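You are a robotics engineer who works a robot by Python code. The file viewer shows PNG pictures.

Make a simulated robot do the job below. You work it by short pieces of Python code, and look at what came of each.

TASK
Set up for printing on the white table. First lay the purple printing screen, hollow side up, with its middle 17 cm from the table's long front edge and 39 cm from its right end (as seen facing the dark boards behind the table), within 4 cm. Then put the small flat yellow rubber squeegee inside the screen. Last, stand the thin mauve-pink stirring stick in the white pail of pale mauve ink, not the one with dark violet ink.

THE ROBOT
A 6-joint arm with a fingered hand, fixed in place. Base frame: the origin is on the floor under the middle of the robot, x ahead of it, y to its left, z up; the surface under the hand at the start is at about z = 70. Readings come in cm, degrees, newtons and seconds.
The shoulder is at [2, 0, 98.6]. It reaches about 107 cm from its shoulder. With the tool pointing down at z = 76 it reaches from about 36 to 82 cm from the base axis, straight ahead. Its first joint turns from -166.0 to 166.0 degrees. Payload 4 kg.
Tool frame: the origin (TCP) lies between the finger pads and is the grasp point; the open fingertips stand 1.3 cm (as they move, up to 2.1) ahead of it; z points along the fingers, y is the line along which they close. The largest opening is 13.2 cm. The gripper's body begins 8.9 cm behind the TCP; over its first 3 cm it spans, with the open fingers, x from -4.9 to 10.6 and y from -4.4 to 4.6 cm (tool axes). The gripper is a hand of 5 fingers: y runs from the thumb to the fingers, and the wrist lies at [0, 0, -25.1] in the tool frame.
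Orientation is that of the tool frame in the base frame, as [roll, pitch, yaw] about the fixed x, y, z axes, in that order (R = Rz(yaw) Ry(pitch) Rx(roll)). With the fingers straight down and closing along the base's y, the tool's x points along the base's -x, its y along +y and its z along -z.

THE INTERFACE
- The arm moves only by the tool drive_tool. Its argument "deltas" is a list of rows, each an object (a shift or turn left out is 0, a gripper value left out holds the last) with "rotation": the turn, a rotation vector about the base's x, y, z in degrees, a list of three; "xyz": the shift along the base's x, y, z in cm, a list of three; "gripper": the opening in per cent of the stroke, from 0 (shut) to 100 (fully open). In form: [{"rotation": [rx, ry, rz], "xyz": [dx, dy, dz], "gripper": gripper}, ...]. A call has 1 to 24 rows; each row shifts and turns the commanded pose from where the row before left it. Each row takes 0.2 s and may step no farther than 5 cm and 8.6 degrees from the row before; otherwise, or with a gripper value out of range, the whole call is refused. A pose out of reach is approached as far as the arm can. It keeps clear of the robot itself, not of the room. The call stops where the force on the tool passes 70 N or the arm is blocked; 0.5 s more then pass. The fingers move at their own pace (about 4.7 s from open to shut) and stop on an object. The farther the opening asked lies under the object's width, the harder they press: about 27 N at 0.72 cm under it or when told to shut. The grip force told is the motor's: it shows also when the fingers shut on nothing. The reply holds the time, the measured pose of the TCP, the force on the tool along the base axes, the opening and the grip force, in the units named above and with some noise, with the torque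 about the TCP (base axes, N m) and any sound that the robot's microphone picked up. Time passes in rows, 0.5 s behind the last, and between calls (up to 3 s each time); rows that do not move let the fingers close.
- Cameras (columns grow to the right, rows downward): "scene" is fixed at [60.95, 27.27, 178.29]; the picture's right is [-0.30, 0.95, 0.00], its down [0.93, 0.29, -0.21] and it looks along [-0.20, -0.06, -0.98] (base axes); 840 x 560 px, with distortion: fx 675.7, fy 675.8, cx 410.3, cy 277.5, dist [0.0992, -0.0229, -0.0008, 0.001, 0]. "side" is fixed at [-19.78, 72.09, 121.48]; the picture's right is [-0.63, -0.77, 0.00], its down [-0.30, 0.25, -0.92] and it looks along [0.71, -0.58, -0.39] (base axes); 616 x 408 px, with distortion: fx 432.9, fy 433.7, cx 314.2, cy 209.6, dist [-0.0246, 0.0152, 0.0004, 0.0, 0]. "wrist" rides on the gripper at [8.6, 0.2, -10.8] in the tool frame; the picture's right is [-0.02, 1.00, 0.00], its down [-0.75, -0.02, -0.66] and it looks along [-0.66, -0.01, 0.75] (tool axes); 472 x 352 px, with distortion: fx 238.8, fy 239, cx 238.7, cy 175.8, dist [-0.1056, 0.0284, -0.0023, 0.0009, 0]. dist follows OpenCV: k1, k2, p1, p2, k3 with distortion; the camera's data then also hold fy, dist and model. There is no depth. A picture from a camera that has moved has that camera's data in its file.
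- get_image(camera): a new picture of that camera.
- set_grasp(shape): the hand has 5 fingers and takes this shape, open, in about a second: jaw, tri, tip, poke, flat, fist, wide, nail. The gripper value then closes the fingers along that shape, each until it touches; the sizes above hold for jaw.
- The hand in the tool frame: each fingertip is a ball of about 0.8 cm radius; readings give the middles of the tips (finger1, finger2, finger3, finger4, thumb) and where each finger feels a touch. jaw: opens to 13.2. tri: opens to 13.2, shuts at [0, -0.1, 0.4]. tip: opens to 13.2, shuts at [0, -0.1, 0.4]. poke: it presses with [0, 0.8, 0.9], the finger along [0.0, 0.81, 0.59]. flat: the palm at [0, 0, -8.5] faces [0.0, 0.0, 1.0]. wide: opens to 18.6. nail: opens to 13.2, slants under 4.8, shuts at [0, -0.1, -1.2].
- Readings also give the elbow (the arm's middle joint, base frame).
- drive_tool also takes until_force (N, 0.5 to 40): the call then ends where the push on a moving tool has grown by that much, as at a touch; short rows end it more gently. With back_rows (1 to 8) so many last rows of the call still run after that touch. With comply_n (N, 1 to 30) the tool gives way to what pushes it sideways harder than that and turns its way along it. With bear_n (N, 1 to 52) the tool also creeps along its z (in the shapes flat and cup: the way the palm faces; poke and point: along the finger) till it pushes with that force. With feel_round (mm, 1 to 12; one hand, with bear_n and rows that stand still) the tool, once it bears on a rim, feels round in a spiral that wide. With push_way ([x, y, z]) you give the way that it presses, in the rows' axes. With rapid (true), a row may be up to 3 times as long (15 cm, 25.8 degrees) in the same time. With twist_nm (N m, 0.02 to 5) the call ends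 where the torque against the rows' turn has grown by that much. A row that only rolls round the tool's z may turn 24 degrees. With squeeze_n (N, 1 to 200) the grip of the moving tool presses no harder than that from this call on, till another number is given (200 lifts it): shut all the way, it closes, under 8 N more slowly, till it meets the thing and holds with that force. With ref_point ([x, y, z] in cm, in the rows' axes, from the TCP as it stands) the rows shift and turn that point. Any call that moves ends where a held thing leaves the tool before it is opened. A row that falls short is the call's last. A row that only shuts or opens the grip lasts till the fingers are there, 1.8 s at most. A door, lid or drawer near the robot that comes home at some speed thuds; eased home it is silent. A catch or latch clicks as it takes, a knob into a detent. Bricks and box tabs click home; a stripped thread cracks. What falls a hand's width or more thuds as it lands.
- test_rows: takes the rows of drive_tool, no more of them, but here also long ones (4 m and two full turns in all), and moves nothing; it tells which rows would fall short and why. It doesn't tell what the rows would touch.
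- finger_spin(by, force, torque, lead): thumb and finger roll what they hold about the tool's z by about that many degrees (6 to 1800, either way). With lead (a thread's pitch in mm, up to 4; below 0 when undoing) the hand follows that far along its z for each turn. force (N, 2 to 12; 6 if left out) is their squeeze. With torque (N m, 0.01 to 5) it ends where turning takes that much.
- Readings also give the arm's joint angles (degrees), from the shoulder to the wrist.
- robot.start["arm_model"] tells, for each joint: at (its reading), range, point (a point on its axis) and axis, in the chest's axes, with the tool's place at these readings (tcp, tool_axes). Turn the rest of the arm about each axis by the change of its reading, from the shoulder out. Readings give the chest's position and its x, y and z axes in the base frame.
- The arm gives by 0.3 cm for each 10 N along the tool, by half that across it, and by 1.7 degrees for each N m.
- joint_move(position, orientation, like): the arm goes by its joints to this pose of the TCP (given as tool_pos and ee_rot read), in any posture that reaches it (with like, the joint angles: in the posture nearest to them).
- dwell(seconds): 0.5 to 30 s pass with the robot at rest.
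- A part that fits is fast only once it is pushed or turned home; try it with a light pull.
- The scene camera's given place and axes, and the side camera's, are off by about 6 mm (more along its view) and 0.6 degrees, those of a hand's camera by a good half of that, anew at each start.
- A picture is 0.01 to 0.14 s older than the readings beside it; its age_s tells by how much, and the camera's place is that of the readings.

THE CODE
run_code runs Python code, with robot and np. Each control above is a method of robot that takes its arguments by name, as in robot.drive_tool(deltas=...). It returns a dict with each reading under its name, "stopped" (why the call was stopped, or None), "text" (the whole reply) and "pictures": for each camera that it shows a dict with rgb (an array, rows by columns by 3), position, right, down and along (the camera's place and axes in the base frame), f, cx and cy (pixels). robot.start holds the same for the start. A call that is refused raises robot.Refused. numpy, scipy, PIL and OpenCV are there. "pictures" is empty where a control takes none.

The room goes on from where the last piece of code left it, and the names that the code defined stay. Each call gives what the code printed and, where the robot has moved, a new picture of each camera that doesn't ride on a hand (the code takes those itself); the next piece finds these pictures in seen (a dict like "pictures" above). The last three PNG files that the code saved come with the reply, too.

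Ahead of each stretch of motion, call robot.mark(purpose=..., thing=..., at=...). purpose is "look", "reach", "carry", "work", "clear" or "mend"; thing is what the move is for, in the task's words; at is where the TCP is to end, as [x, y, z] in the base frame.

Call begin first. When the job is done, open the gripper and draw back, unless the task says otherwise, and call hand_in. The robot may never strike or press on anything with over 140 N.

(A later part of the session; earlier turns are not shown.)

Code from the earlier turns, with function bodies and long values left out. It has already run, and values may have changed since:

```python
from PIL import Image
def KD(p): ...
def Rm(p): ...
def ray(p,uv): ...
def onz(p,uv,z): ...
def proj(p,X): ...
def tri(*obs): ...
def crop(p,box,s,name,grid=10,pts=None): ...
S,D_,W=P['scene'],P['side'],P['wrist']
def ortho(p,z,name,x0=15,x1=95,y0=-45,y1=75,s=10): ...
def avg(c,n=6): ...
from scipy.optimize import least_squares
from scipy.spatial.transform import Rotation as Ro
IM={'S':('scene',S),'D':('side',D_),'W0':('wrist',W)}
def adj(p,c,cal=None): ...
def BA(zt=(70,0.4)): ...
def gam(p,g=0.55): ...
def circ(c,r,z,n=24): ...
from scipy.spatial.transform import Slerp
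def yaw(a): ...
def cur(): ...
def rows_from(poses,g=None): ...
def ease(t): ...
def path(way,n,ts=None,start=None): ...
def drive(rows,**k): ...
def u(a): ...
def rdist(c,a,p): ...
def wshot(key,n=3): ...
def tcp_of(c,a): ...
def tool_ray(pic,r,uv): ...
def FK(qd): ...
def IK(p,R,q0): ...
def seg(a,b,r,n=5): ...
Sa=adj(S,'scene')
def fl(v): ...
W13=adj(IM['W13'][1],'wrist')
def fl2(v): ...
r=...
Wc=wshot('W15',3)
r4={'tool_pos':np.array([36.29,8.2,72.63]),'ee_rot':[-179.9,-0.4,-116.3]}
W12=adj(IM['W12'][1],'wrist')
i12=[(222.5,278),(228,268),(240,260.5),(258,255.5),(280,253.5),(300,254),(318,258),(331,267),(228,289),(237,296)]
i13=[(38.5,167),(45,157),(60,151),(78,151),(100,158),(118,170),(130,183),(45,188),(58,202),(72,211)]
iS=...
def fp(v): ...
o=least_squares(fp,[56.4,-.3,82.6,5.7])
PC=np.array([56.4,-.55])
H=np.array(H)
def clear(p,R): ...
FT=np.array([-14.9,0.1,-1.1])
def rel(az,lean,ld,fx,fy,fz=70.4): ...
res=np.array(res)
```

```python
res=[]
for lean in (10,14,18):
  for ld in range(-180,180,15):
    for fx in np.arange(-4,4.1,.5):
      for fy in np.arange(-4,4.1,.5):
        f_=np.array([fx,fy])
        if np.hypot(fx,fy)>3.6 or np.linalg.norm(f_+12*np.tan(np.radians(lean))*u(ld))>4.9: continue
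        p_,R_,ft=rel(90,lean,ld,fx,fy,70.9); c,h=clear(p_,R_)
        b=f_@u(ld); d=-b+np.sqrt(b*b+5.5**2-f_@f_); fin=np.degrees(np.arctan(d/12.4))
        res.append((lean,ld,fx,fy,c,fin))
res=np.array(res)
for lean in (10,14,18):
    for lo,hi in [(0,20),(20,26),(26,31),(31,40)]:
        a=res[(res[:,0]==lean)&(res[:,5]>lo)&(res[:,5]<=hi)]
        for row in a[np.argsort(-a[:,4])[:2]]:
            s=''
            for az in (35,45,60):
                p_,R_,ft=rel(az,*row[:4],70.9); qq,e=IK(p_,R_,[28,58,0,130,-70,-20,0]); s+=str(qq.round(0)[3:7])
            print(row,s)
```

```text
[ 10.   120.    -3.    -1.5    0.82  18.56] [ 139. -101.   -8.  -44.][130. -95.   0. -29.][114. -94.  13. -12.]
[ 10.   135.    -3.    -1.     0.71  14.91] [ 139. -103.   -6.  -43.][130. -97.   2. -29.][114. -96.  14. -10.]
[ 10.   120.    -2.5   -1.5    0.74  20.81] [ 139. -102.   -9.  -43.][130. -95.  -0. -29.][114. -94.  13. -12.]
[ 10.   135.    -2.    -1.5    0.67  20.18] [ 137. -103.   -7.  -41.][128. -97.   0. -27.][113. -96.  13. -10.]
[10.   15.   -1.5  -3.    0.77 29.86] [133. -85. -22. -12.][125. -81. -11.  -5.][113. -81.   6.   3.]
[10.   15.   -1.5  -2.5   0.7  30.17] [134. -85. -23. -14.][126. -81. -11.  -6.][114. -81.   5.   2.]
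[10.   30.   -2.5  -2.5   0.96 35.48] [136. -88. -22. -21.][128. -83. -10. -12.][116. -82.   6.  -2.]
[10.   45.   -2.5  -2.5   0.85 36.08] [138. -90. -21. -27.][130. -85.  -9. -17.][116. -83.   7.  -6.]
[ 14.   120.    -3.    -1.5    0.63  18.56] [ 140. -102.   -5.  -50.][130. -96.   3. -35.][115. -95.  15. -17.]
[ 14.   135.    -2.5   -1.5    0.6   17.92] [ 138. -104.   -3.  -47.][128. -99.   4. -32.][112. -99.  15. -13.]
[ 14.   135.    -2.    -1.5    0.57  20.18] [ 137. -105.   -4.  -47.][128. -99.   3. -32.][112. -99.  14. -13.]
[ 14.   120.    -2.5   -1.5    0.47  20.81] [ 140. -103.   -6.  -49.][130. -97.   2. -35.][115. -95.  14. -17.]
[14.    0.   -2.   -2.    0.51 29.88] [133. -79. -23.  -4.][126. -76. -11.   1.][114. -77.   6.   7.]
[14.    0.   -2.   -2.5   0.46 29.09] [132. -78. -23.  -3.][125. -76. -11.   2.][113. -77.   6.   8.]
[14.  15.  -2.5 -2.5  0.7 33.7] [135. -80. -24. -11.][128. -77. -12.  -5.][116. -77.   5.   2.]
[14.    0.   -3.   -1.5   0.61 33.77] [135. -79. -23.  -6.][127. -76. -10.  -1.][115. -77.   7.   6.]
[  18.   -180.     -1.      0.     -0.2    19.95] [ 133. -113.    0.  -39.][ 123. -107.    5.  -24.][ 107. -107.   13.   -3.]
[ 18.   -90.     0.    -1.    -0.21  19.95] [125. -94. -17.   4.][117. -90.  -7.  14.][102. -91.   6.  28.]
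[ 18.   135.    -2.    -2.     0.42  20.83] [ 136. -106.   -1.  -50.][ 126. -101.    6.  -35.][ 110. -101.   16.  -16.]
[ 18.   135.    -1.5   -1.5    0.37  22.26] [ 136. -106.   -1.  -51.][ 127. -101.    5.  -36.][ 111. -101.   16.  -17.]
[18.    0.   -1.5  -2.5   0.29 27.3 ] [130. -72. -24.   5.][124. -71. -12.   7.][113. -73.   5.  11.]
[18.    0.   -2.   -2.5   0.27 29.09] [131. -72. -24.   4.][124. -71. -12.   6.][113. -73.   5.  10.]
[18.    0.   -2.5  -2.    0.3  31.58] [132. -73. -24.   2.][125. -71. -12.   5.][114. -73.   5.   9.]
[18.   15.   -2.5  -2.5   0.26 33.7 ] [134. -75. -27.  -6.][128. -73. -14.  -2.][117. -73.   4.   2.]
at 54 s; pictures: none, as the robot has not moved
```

```python
pF,RF,ftF=rel(65,14,5,-2.1,-2.3,70.9); print(pF,ftF,[round(clear(pF+[0,0,d],RF)[0],2) for d in (-.6,-.3,0,.5,1,2)])
robot.mark(purpose='carry',thing='mauve-pink stirring stick',at=[float(v) for v in pF])
r=drive([{'xyz':[0,0,.5]},{'xyz':[0,0,.8]},{'xyz':[0,0,.8]},{'xyz':[-.1,0,.8]}])
Wc=wshot('W16',3); crop(Wc,(120,100,360,310),4,'a.png',grid=20)
p,R=cur(); f0=p+R.apply(FT)
sl_=Slerp([0,1],Ro.concatenate([R,RF]))
fp_=path([([67,-4.6,91],sl_(0.5)),([ftF[0]+.6,ftF[1],87.5],sl_(.95)),([ftF[0],ftF[1],85],RF)],20,start=(f0,R))
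poses=[(a-b.apply(FT),b) for a,b in fp_]; rowsC=rows_from(poses)
print(max(np.linalg.norm(x['rotation']) for x in rowsC),max(np.linalg.norm(x['xyz']) for x in rowsC))
qq=r['joint angles']
for a,b in poses[::2]+[(pF+[0,0,7],RF),(pF,RF)]:
    qq,e=IK(a,b,qq); print(a,qq.round(0),round(e,2))
print(robot.test_rows(deltas=rowsC+[{'xyz':[0,0,-7]},{'xyz':[0,0,-7.6]}])['text'])
```

```text
[59.2   0.97 85.09] [57.6  -3.43 70.9 ] [np.float64(0.01), np.float64(0.3), np.float64(0.59), np.float64(0.88), np.float64(1.15), np.float64(1.84)]
t: 55.4
tool_pos: [75.19, 9.47, 89.61]
ee_rot: [-179.9, 0.4, 89.6]
force: [0.1, 0.4, 0.8]
wrist_torque: [0.04, 0.02, 0.02]
grip_width: 0.71
grip_force: 5.8
shape: nail
fingertips: [[3.56, 7.61, 0.42], [1.19, 0.97, -1.12], [-1.22, 0.98, -1.09], [-3.54, 7.82, 0.44], [0.05, -1.64, -1.3]]
touch: [-, [1.14, 0.26, -1.11], [-1.12, 0.41, -1.09], -, [-0.02, -0.78, -1.3]]
joint angles: [-7.7, 52.9, 0.0, 56.3, 1.4, 70.8, 6.9]
elbow: [40.32, 4.89, 122.84]
joints allow a turn about the tool's z of: [160.0, -180.0]
chest position: [0.07, 0.01, 98.51]
chest axes: [[1.0, 0.0, 0.0], [0.0, 1.0, 0.0], [0.0, 0.0, 1.0]]
5.686138172771969 1.8050083345331065
[75.19  9.47 89.61] [-8. 53.  0. 56.  1. 71.  7.] 0.0
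[74.78  9.56 90.5 ] [-6. 51.  0. 58. -8. 69. 14.] 0.0
[73.98  9.61 92.11] [ -2.  49.   0.  62. -21.  65.  25.] 0.0
[72.73  9.43 94.28] [  2.  46.   0.  67. -34.  59.  34.] 0.0
[71.01  8.82 96.76] [  7.  42.   0.  73. -45.  50.  40.] 0.0
[68.87  7.71 99.25] [ 13.  39.   0.  80. -54.  41.  42.] 0.0
[ 66.15   6.29 101.12] [ 19.  37.   0.  89. -62.  31.  41.] 0.0
[ 63.31   4.71 101.9 ] [ 24.  36.   0.  97. -69.  23.  37.] 0.0
[ 61.09   3.09 101.79] [ 29.  38.   0. 104. -75.  18.  32.] 0.0
[ 59.76   1.72 101.12] [ 32.  40.   0. 108. -79.  15.  28.] 0.0
[59.2   0.97 99.19] [ 34.  43.   0. 110. -81.  14.  24.] 0.0
[59.2   0.97 92.09] [ 34.  51.   0. 111. -79.  12.  15.] 0.0
[59.2   0.97 85.09] [ 33.  58.   0. 110. -78.  11.   8.] 0.0
every row is in reach
fingertips at the last pose, as now bent (base frame): [[66.6, -1.0, 88.1], [59.6, 0.0, 86.1], [59.5, -0.6, 83.7], [66.1, -2.6, 81.3], [57.2, 0.6, 84.9]]
at 55 s; pictures: scene, side, a.png
```

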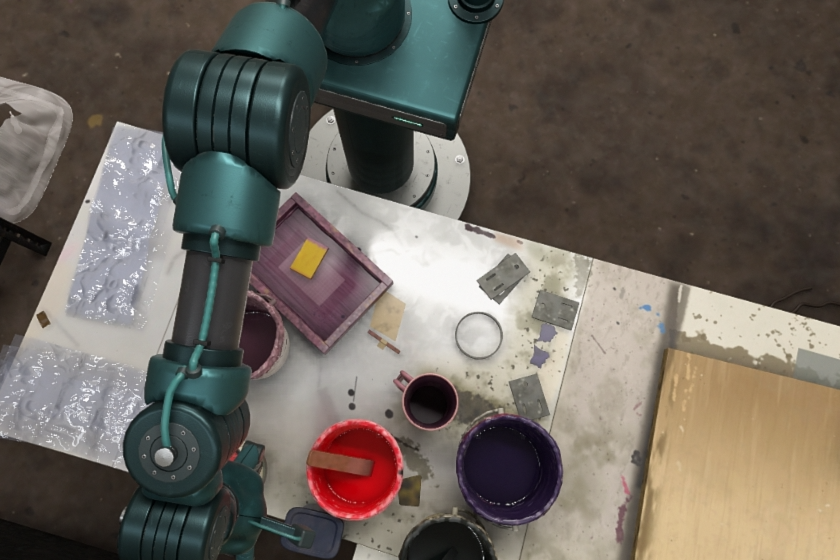

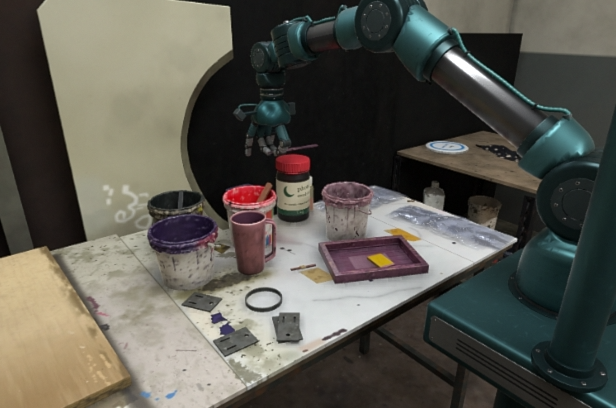

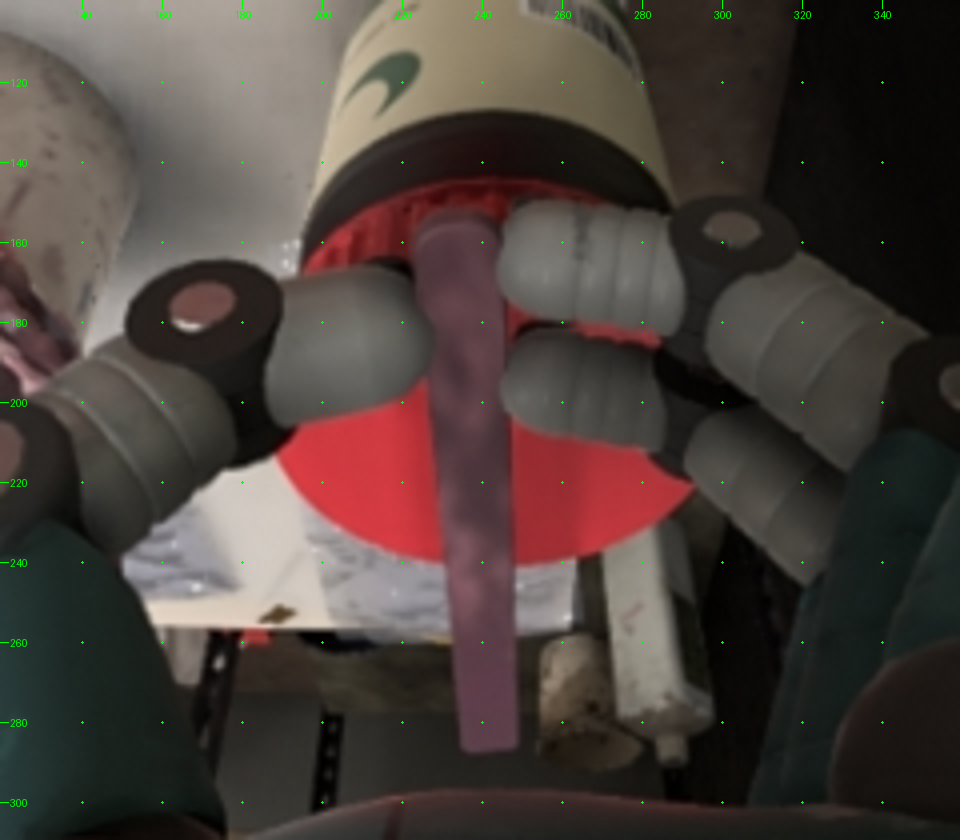

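```python
r=drive(rowsC)
Wc=wshot('W17',3); p,R=cur()
crop(Wc,(0,0,472,352),3,'a.png',grid=20,pts=proj(Wc,np.r_[circ(PC,5.8,82.85),[p+R.apply(FT)]]))
D2=adj(avg('side',6),'side'); crop(gam(D2,0.7),(280,70,440,250),6,'b.png',pts=proj(D2,p+R.apply([FT]+r['fingertips'])))
```

```text
t: 59.9
tool_pos: [59.06, 0.99, 99.21]
ee_rot: [175.1, -76.1, 69.7]
force: [-1.0, -0.6, -0.4]
wrist_torque: [0.04, -0.02, 0.04]
grip_width: 0.72
grip_force: 6.5
shape: nail
fingertips: [[3.56, 7.61, 0.42], [1.19, 0.97, -1.12], [-1.2, 1.0, -1.23], [-3.54, 7.82, 0.44], [0.05, -1.64, -1.3]]
touch: [-, [1.1, 0.33, -1.1], [-1.22, 0.35, -1.15], -, [0.02, -0.86, -1.3]]
joint angles: [33.6, 43.3, 0.0, 110.0, -81.2, 13.4, 23.5]
elbow: [30.32, -18.65, 128.99]
joints allow a turn about the tool's z of: [150.0, -190.0]
chest position: [0.08, 0.0, 98.51]
chest axes: [[1.0, 0.0, -0.0001], [0.0, 1.0, 0.0001], [0.0001, -0.0001, 1.0]]
at 60 s; pictures: scene, side, a.png, b.png
```

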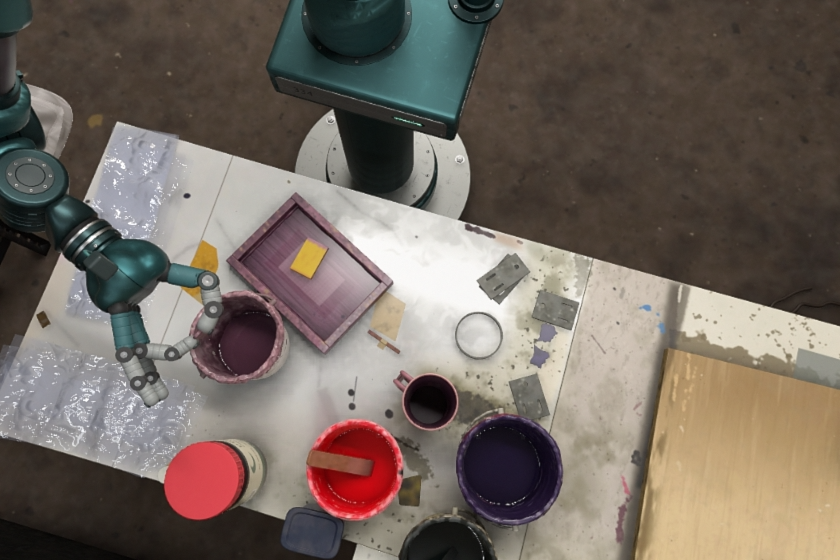

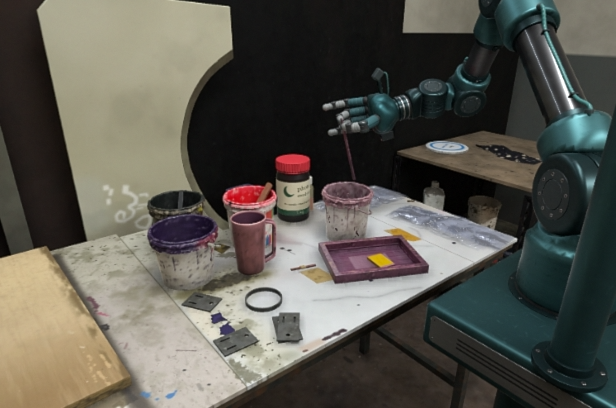

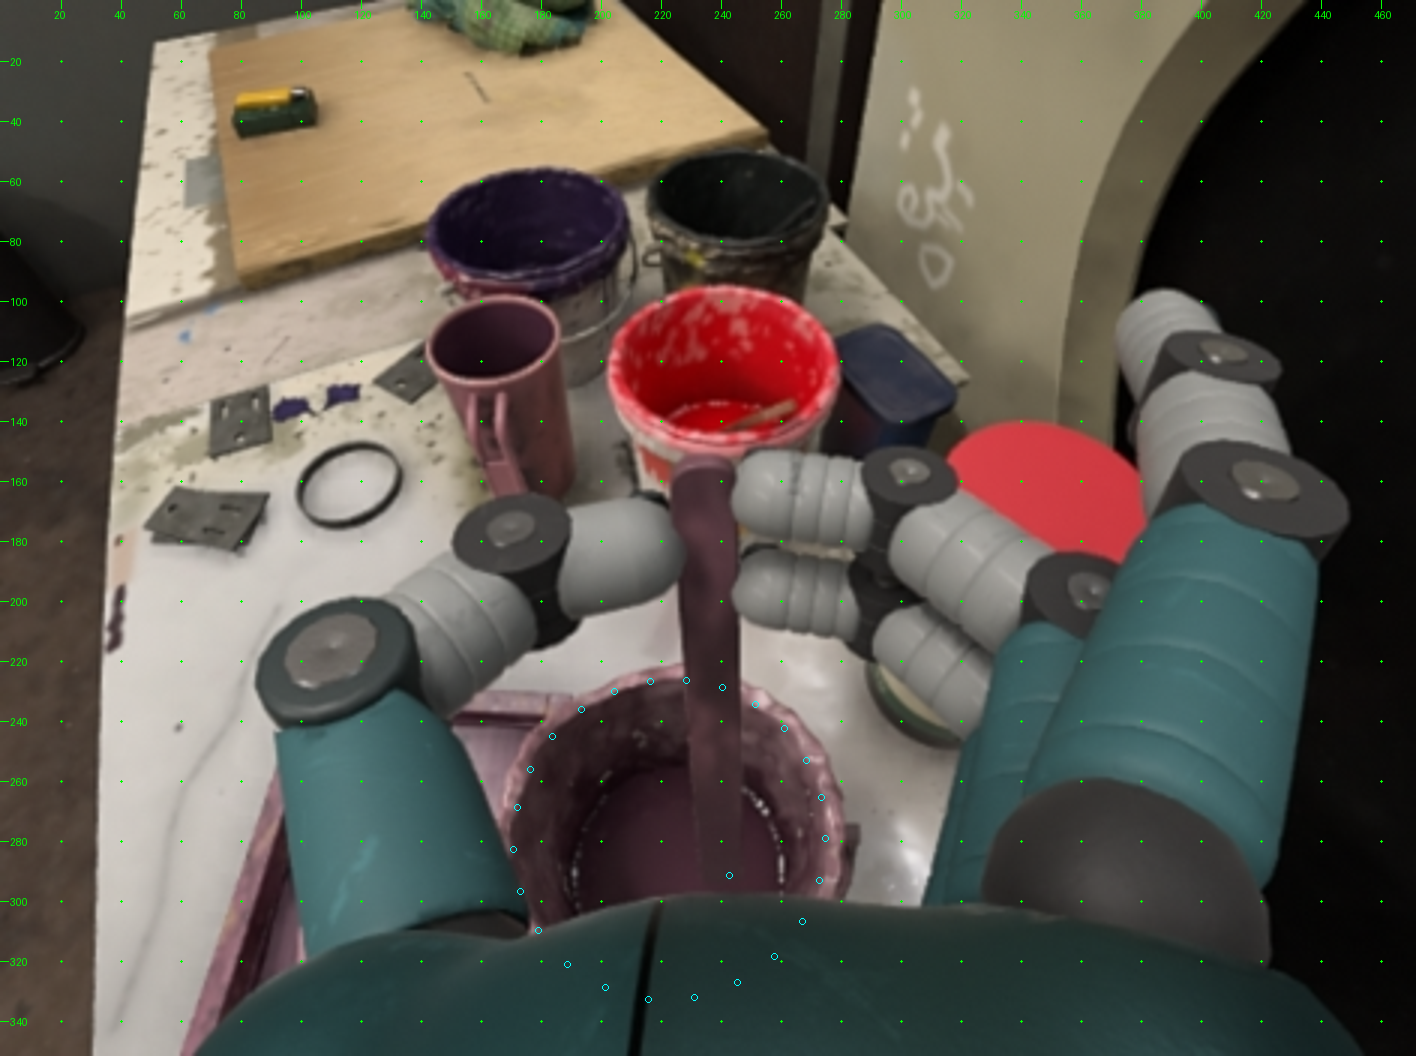

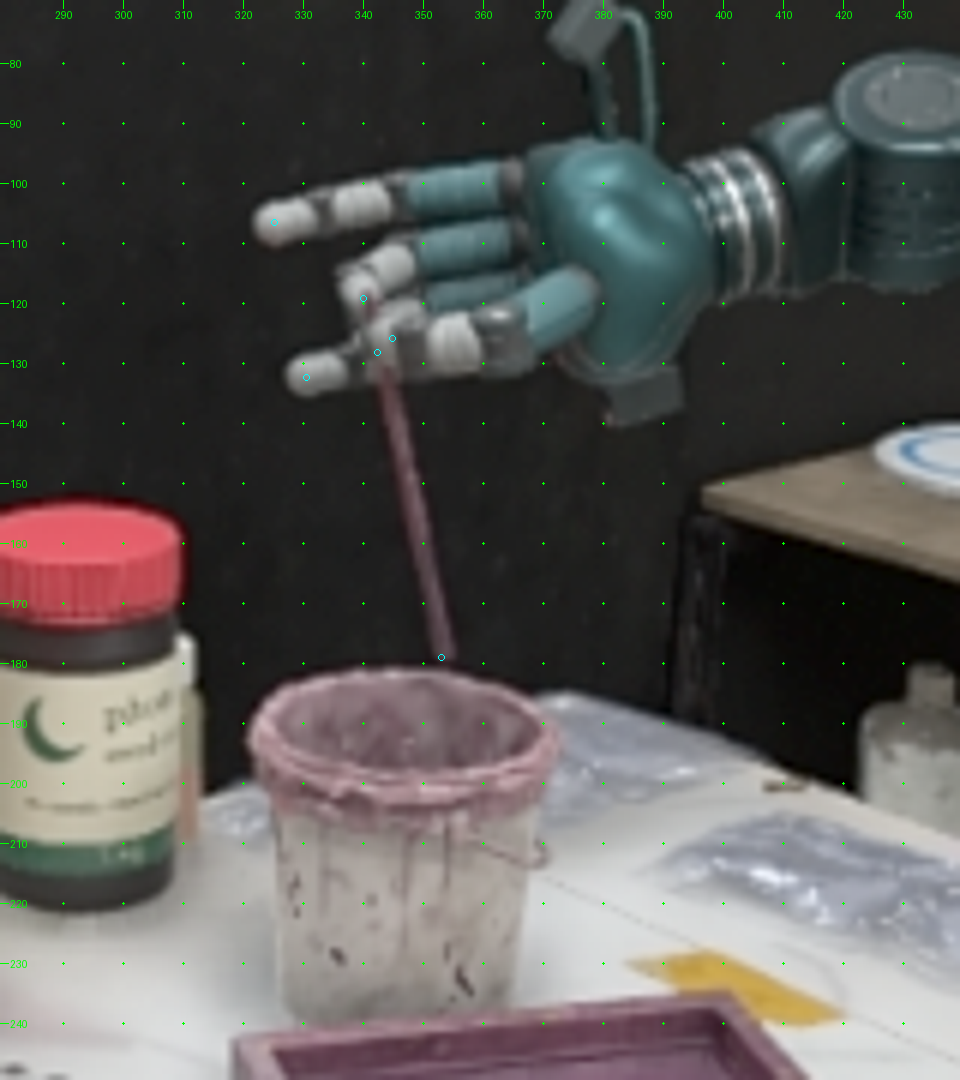

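```python
S2=adj(avg('scene',6),'scene')
J=np.array([(x,*a) for x in (4.5,) for a in [(3,-9.5),(5.8,-5.4),(7.3,-2.7)]]+r['fingertips'])
crop(S2,(80,235,300,420),5,'a.png',pts=proj(S2,p+R.apply(J)))
for uv in [(421,160),(407,117)]:
    o,d=tool_ray(Wc,r,uv); print('outer joint',o+d*(4.5-o[0])/d[0])
```

```text
outer joint [ 4.5   5.78 -5.08]
outer joint [ 4.5   6.92 -2.15]
at 60 s; pictures: a.png
```

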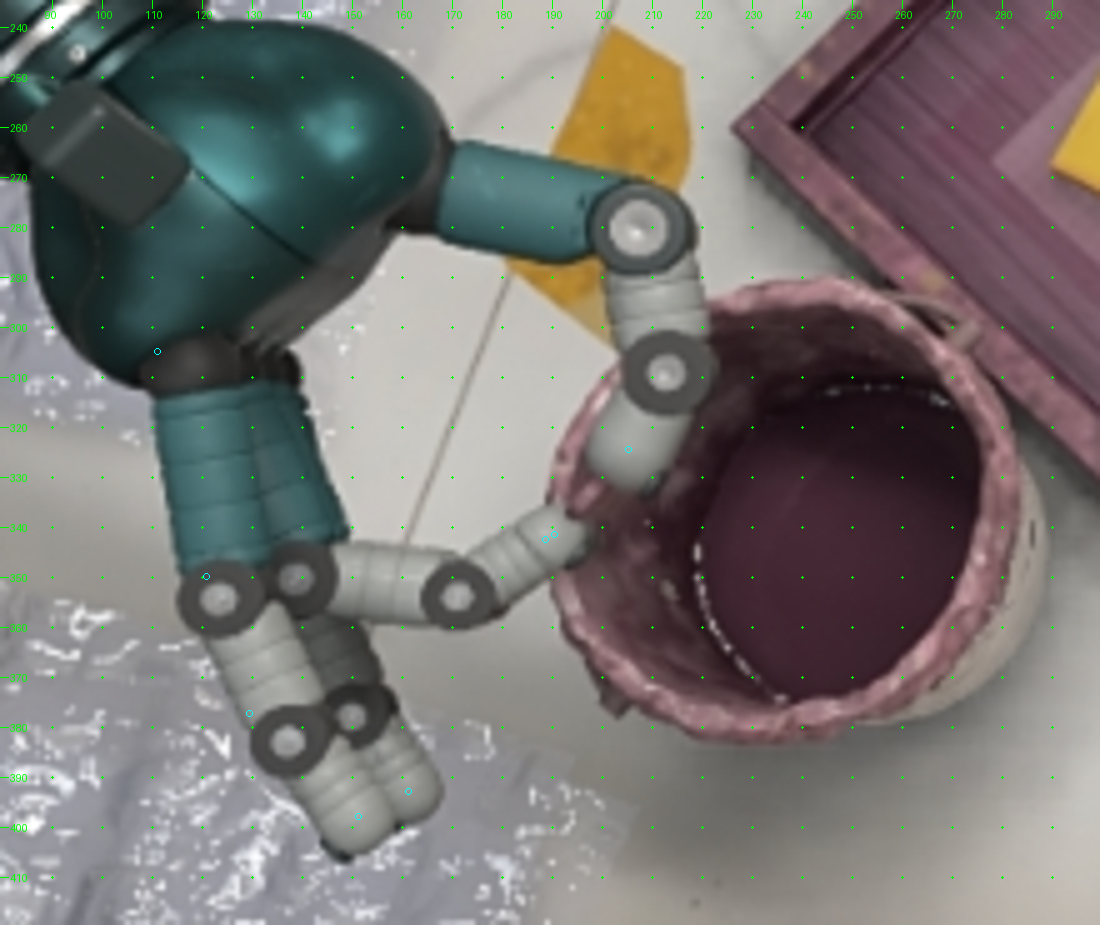

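```python
r=drive(rows_from(path([(pF+[.1,-.03,3.2],RF)],8)))
if abs(r['force'][2])<2:
    r=drive([{'xyz':[0,0,-d]} for d in (.5,.5,.45,.4,.4,.35,.3,.25,.2,.2,.15,.15,.1)],until_force=1.5)
Wc=wshot('W18',3); p,R=cur(); print('foot',p+R.apply(FT),clear(p,R))
crop(gam(Wc,0.8),(0,0,472,352),2,'a.png',grid=40)
D2=adj(avg('side',6),'side'); crop(gam(D2,0.7),(300,130,430,250),8,'b.png')
S2=adj(avg('scene',6),'scene'); crop(gam(S2,0.7),(130,250,310,420),6,'c.png')
```

```text
t: 61.8
tool_pos: [59.47, 0.8, 88.29]
ee_rot: [174.7, -76.1, 70.3]
force: [-0.7, 0.7, 0.4]
wrist_torque: [0.02, 0.0, -0.01]
grip_width: 0.72
grip_force: 6.3
shape: nail
fingertips: [[3.56, 7.61, 0.42], [1.19, 0.97, -1.12], [-1.2, 1.0, -1.23], [-3.54, 7.82, 0.44], [0.05, -1.64, -1.3]]
touch: [-, [1.08, 0.33, -1.17], [-1.22, 0.31, -1.2], -, [-0.05, -0.88, -1.32]]
joint angles: [33.4, 55.1, 0.0, 110.0, -78.5, 11.2, 11.4]
elbow: [34.9, -21.69, 121.27]
joints allow a turn about the tool's z of: [160.0, -180.0]
chest position: [0.07, 0.01, 98.51]
chest axes: [[1.0, 0.0, 0.0], [0.0, 1.0, 0.0], [0.0, 0.0, 1.0]]
t: 64.9
tool_pos: [59.46, 1.1, 84.73]
ee_rot: [174.6, -76.0, 70.3]
force: [0.5, 0.1, 0.2]
wrist_torque: [-0.04, -0.01, 0.01]
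grip_width: 0.72
grip_force: 6.0
shape: nail
fingertips: [[3.56, 7.61, 0.42], [1.19, 0.97, -1.12], [-1.15, 1.04, -1.1], [-3.54, 7.82, 0.44], [-0.03, -1.7, -1.33]]
touch: [-, [1.07, 0.35, -1.13], [-1.18, 0.43, -1.14], -, [0.04, -0.91, -1.27]]
joint angles: [33.2, 59.1, 0.0, 109.3, -77.7, 10.3, 8.1]
elbow: [36.16, -22.55, 118.38]
joints allow a turn about the tool's z of: [160.0, -180.0]
chest position: [0.07, 0.01, 98.51]
chest axes: [[1.0, 0.0, 0.0], [0.0, 1.0, 0.0], [0.0, 0.0, 1.0]]
stopped in row 13: the force on the tool changed by as much as was asked; the commanded pose now lies on the row's line, as far along as the tool got
foot [57.88 -3.3  70.54] (np.float64(0.20185905723641762), array([-1.2 ,  3.9 , -2.  ,  1.05]))
at 65 s; pictures: scene, side, a.png, b.png, c.png
```

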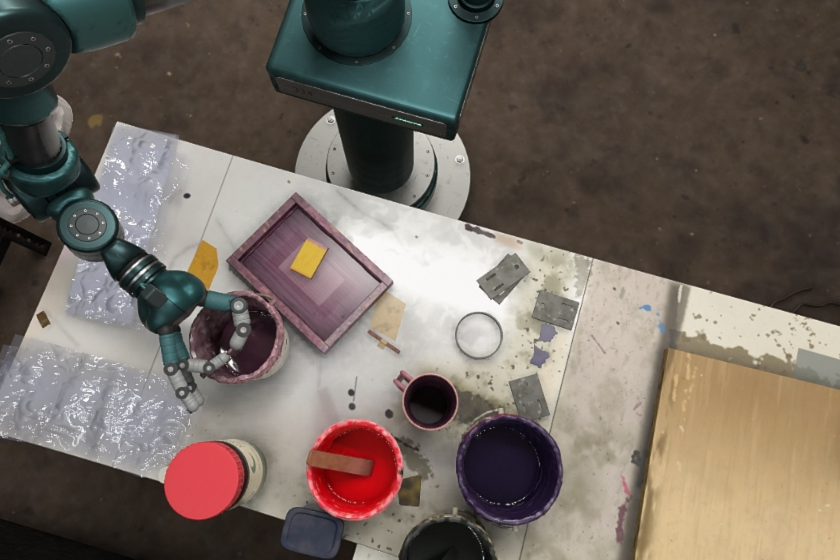

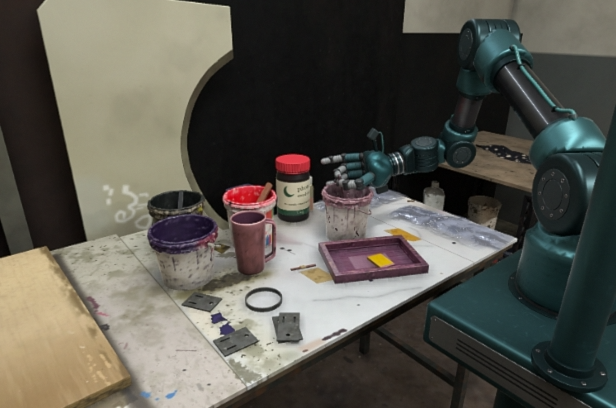

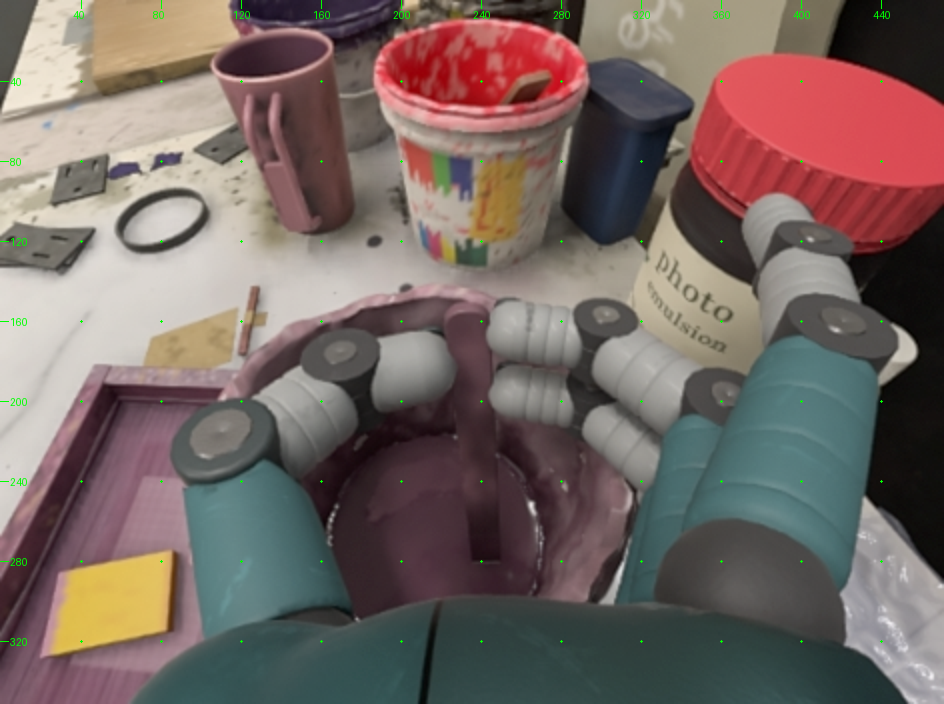

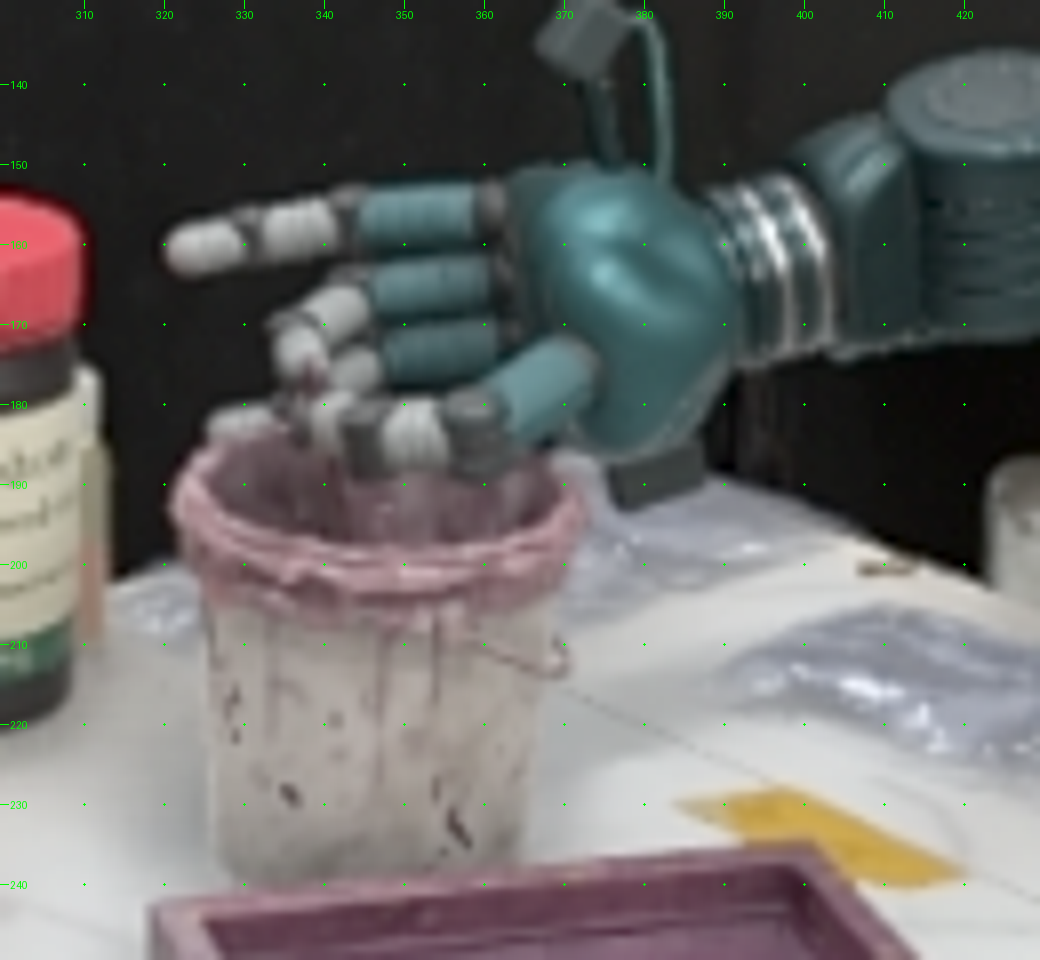

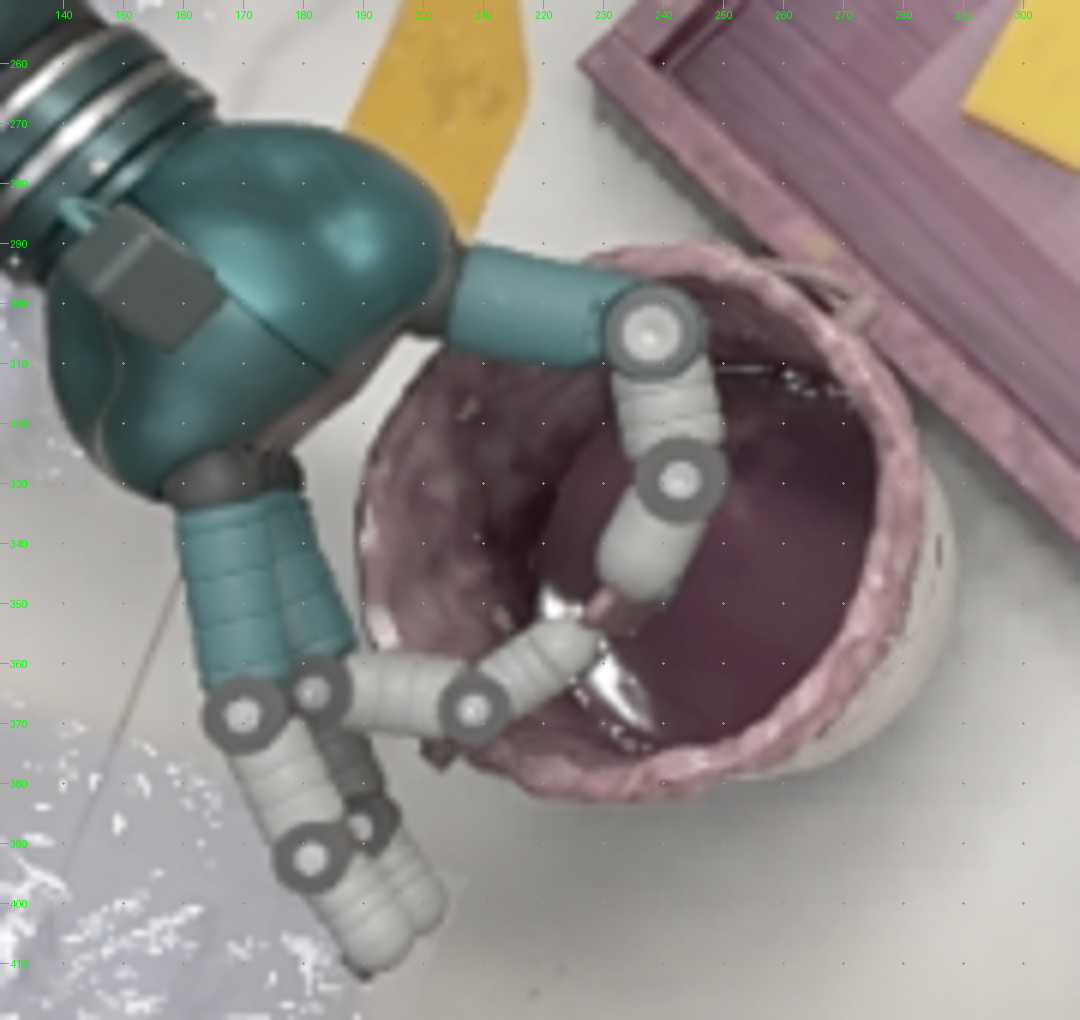

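```python
p,R=cur(); pe=p+np.r_[-7*u(65),15]
robot.mark(purpose='clear',thing='mauve-pink stirring stick',at=[float(v) for v in pe])
Re=R*Ro.from_euler('y',-8,degrees=True); print(Re.apply([0,0,1]),R.apply([0,0,1]))
rows=[{'gripper':20},{},{}]+rows_from(path([(p+[0,-.1,4.5],R),(pe,Re)],10))
t=robot.test_rows(deltas=rows)['text']; print(t)
if t.startswith('every'):
    r=drive(rows)
    Wc=wshot('W19',3); crop(gam(Wc,0.8),(0,0,472,352),2,'a.png',grid=40)
    D2=adj(avg('side',6),'side'); crop(gam(D2,0.7),(290,140,440,295),7,'b.png')
    S2=adj(avg('scene',6),'scene'); crop(gam(S2,0.8),(170,180,410,410),5,'c.png')
```

```text
[ 0.4   0.84 -0.37] [ 0.41  0.88 -0.24]
every row is in reach
fingertips at the last pose, as now bent (base frame): [[64.1, -7.0, 103.0], [57.0, -6.2, 101.2], [56.8, -7.0, 99.0], [63.2, -9.5, 96.5], [54.4, -5.7, 100.1]]
t: 69.2
tool_pos: [56.46, -5.22, 99.96]
ee_rot: [175.7, -68.0, 68.8]
force: [-0.1, 0.3, 0.6]
wrist_torque: [0.0, 0.01, 0.01]
grip_width: 2.63
grip_force: 0.1
shape: nail
fingertips: [[3.54, 10.18, -1.2], [1.31, 2.12, -1.15], [-1.13, 2.06, -1.12], [-3.47, 10.26, -1.22], [-0.02, -2.36, -1.37]]
joint angles: [39.8, 38.8, 0.0, 108.4, -78.0, 23.0, 25.9]
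elbow: [26.32, -20.36, 131.53]
joints allow a turn about the tool's z of: [140.0, -190.0]
chest position: [0.07, 0.01, 98.51]
chest axes: [[1.0, 0.0, 0.0], [0.0, 1.0, 0.0], [0.0, 0.0, 1.0]]
at 69 s; pictures: scene, side, a.png, b.png, c.png
```

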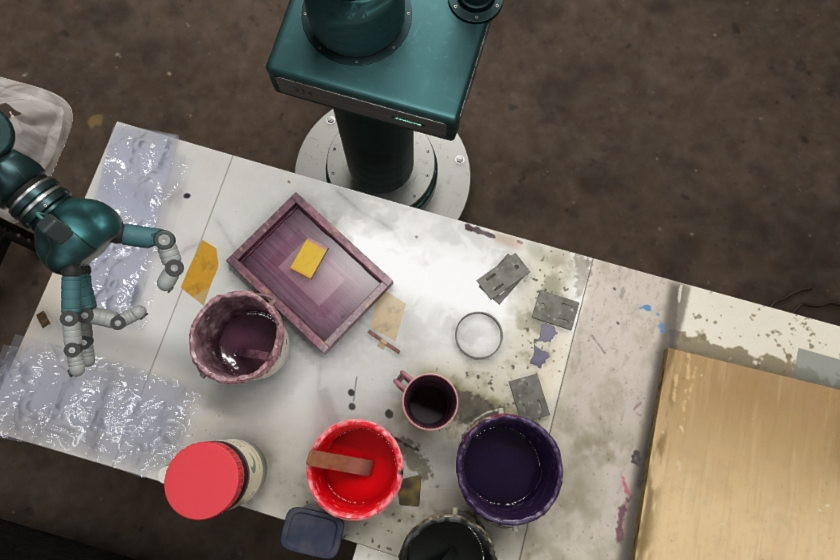

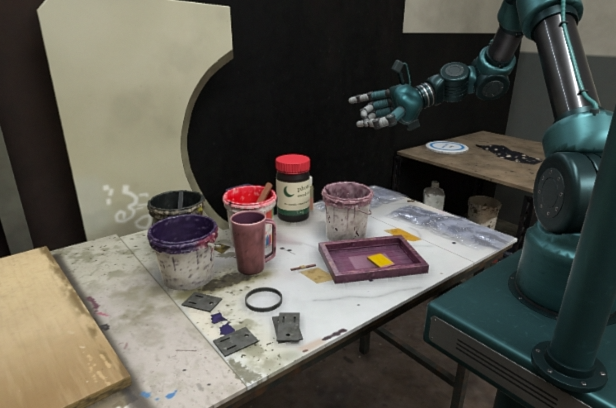

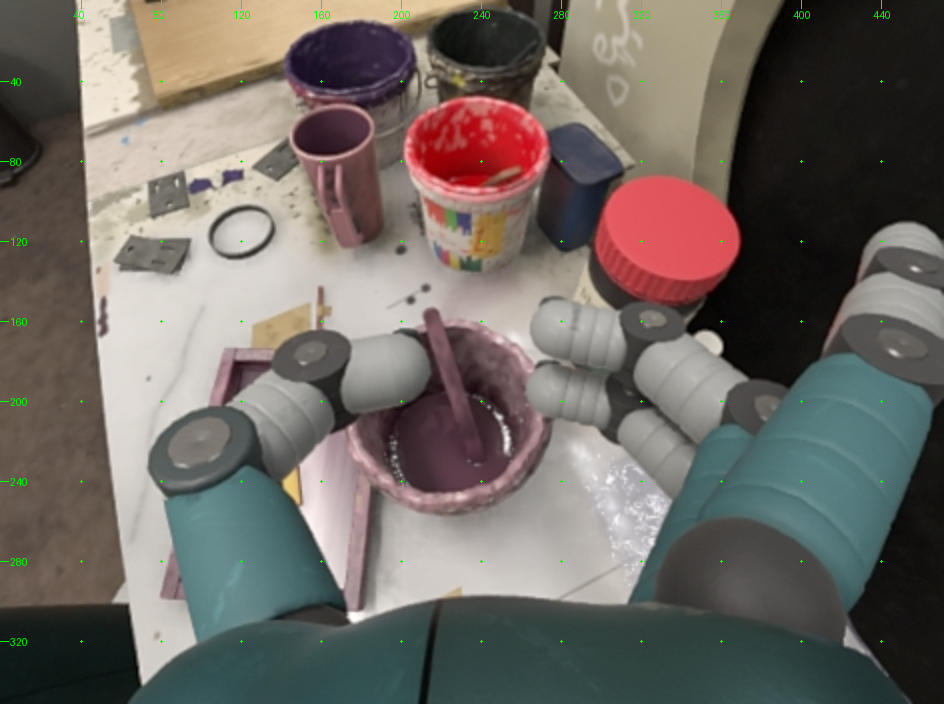

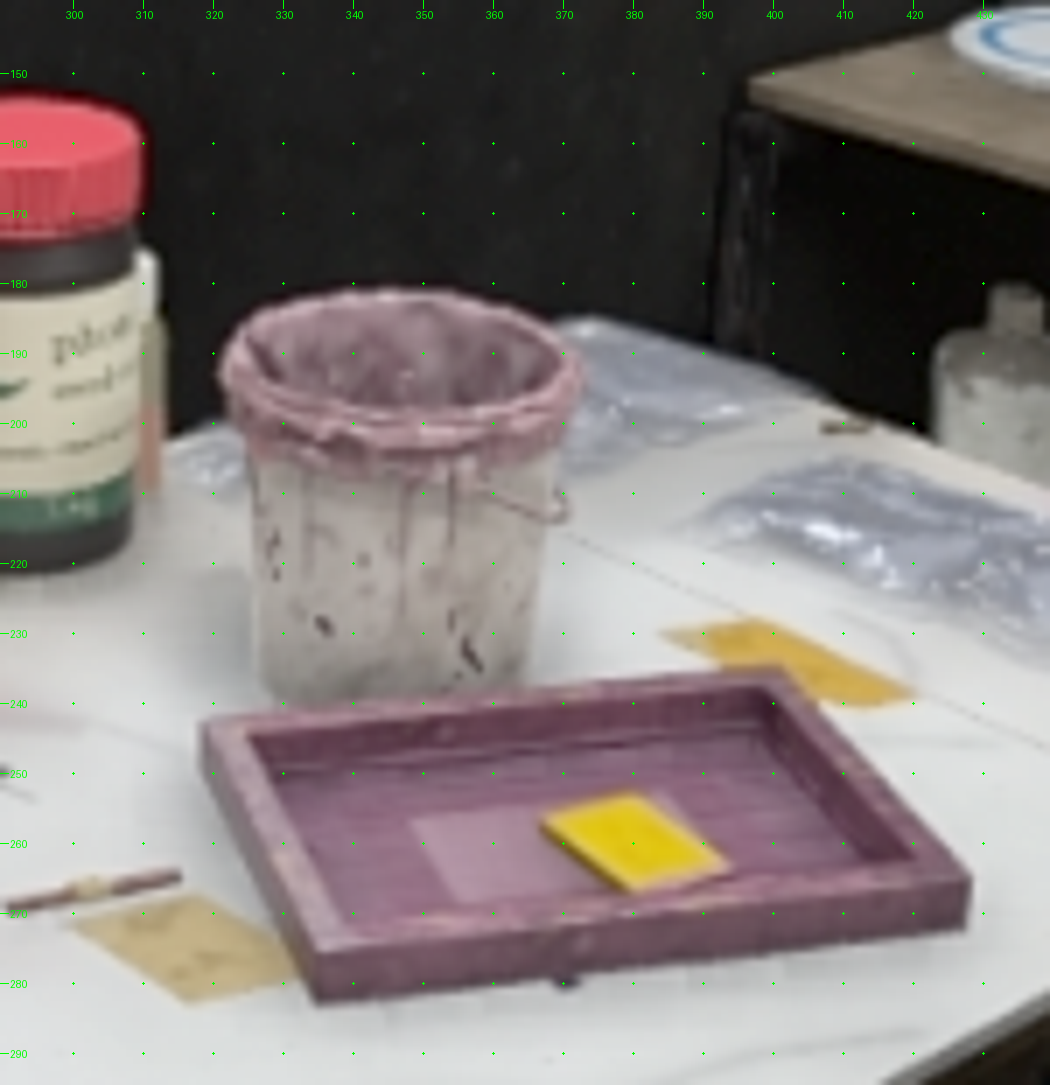

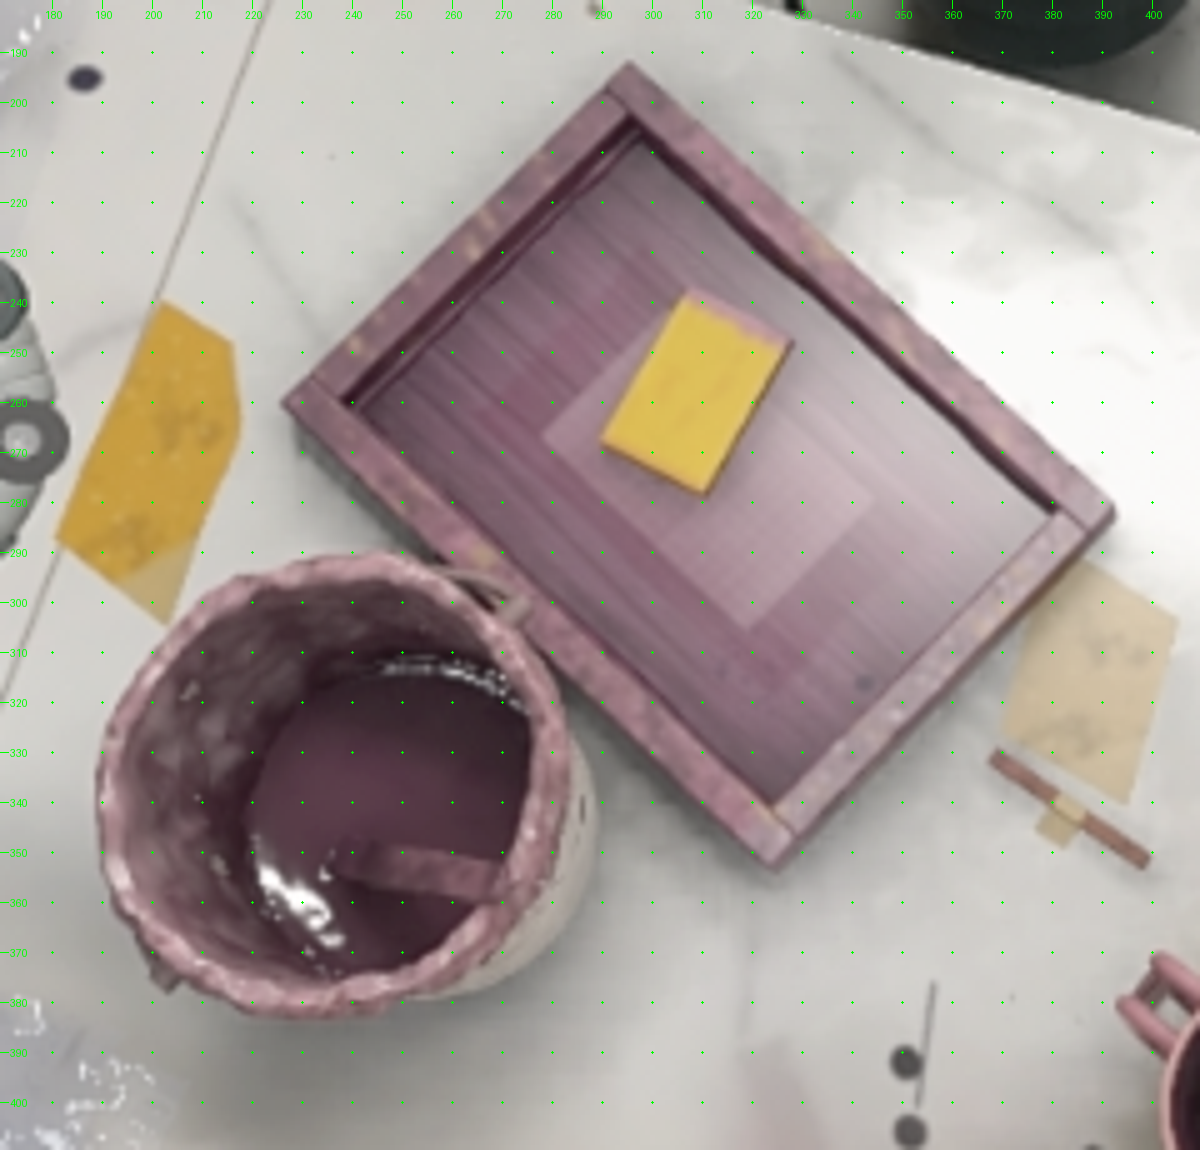

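```python
top,e=tri((Wc,(214.5,154)),(S2,(274,356))); low,e2=tri((Wc,(236.5,229)),(S2,(238,351)))
print('stick top',top,e,'at ink',low,e2,'lean',np.degrees(np.arctan2(np.hypot(*(top-low)[:2]),(top-low)[2])))
p,R=cur(); pe=p+np.r_[-3*u(65),4]
robot.mark(purpose='clear',thing='mauve-pink stirring stick',at=[float(v) for v in pe])
r=drive(rows_from(path([(pe,R)],12),g=100))
S3=adj(avg('scene',6),'scene')
c=np.mean([onz(S3,uv,72.15) for uv in [(225.5,260),(295.3,191.5),(392.7,281),(324,352.5)]],0)
def dl(a,b): a=onz(S3,a,70)[:2]; b=onz(S3,b,70)[:2]; d=(b-a)/np.linalg.norm(b-a); v=c[:2]-a; return abs(d[0]*v[1]-d[1]*v[0])
print('middle',c,'from front',dl((232,155),(460,220)),'from right',dl((116.5,121),(38,303)))
Image.fromarray(((S3['rgb'].astype(float)+S['rgb'])/2).astype(np.uint8)).resize((1260,840),Image.BICUBIC).save('a.png')
Wc=wshot('W20',3); crop(gam(Wc,0.8),(0,0,472,352),2,'b.png',grid=40)
```

```text
stick top [57.96  5.92 84.08] [0.28, 0.28] at ink [58.02 -2.27 72.19] [0.09, 0.09] lean 34.560337965066815
t: 72.1
tool_pos: [55.11, -7.97, 103.58]
ee_rot: [175.7, -68.0, 68.8]
force: [0.0, -0.1, -0.1]
wrist_torque: [0.02, 0.05, -0.04]
grip_width: 13.18
grip_force: 0.0
shape: nail
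fingertips: [[3.54, 10.18, -1.2], [1.21, 7.41, 0.49], [-1.2, 7.36, 0.47], [-3.47, 10.26, -1.22], [0.05, -7.62, 0.28]]
joint angles: [43.2, 36.6, 0.0, 104.6, -82.5, 26.7, 31.9]
elbow: [24.22, -20.52, 132.69]
joints allow a turn about the tool's z of: [140.0, -200.0]
chest position: [0.07, 0.01, 98.51]
chest axes: [[1.0, 0.0, 0.0], [0.0, 1.0, 0.0], [0.0, 0.0, 1.0]]
middle [42.59  4.18 72.15] from front 15.732187209208952 from right 39.818880470144435
at 72 s; pictures: scene, side, a.png, b.png
```

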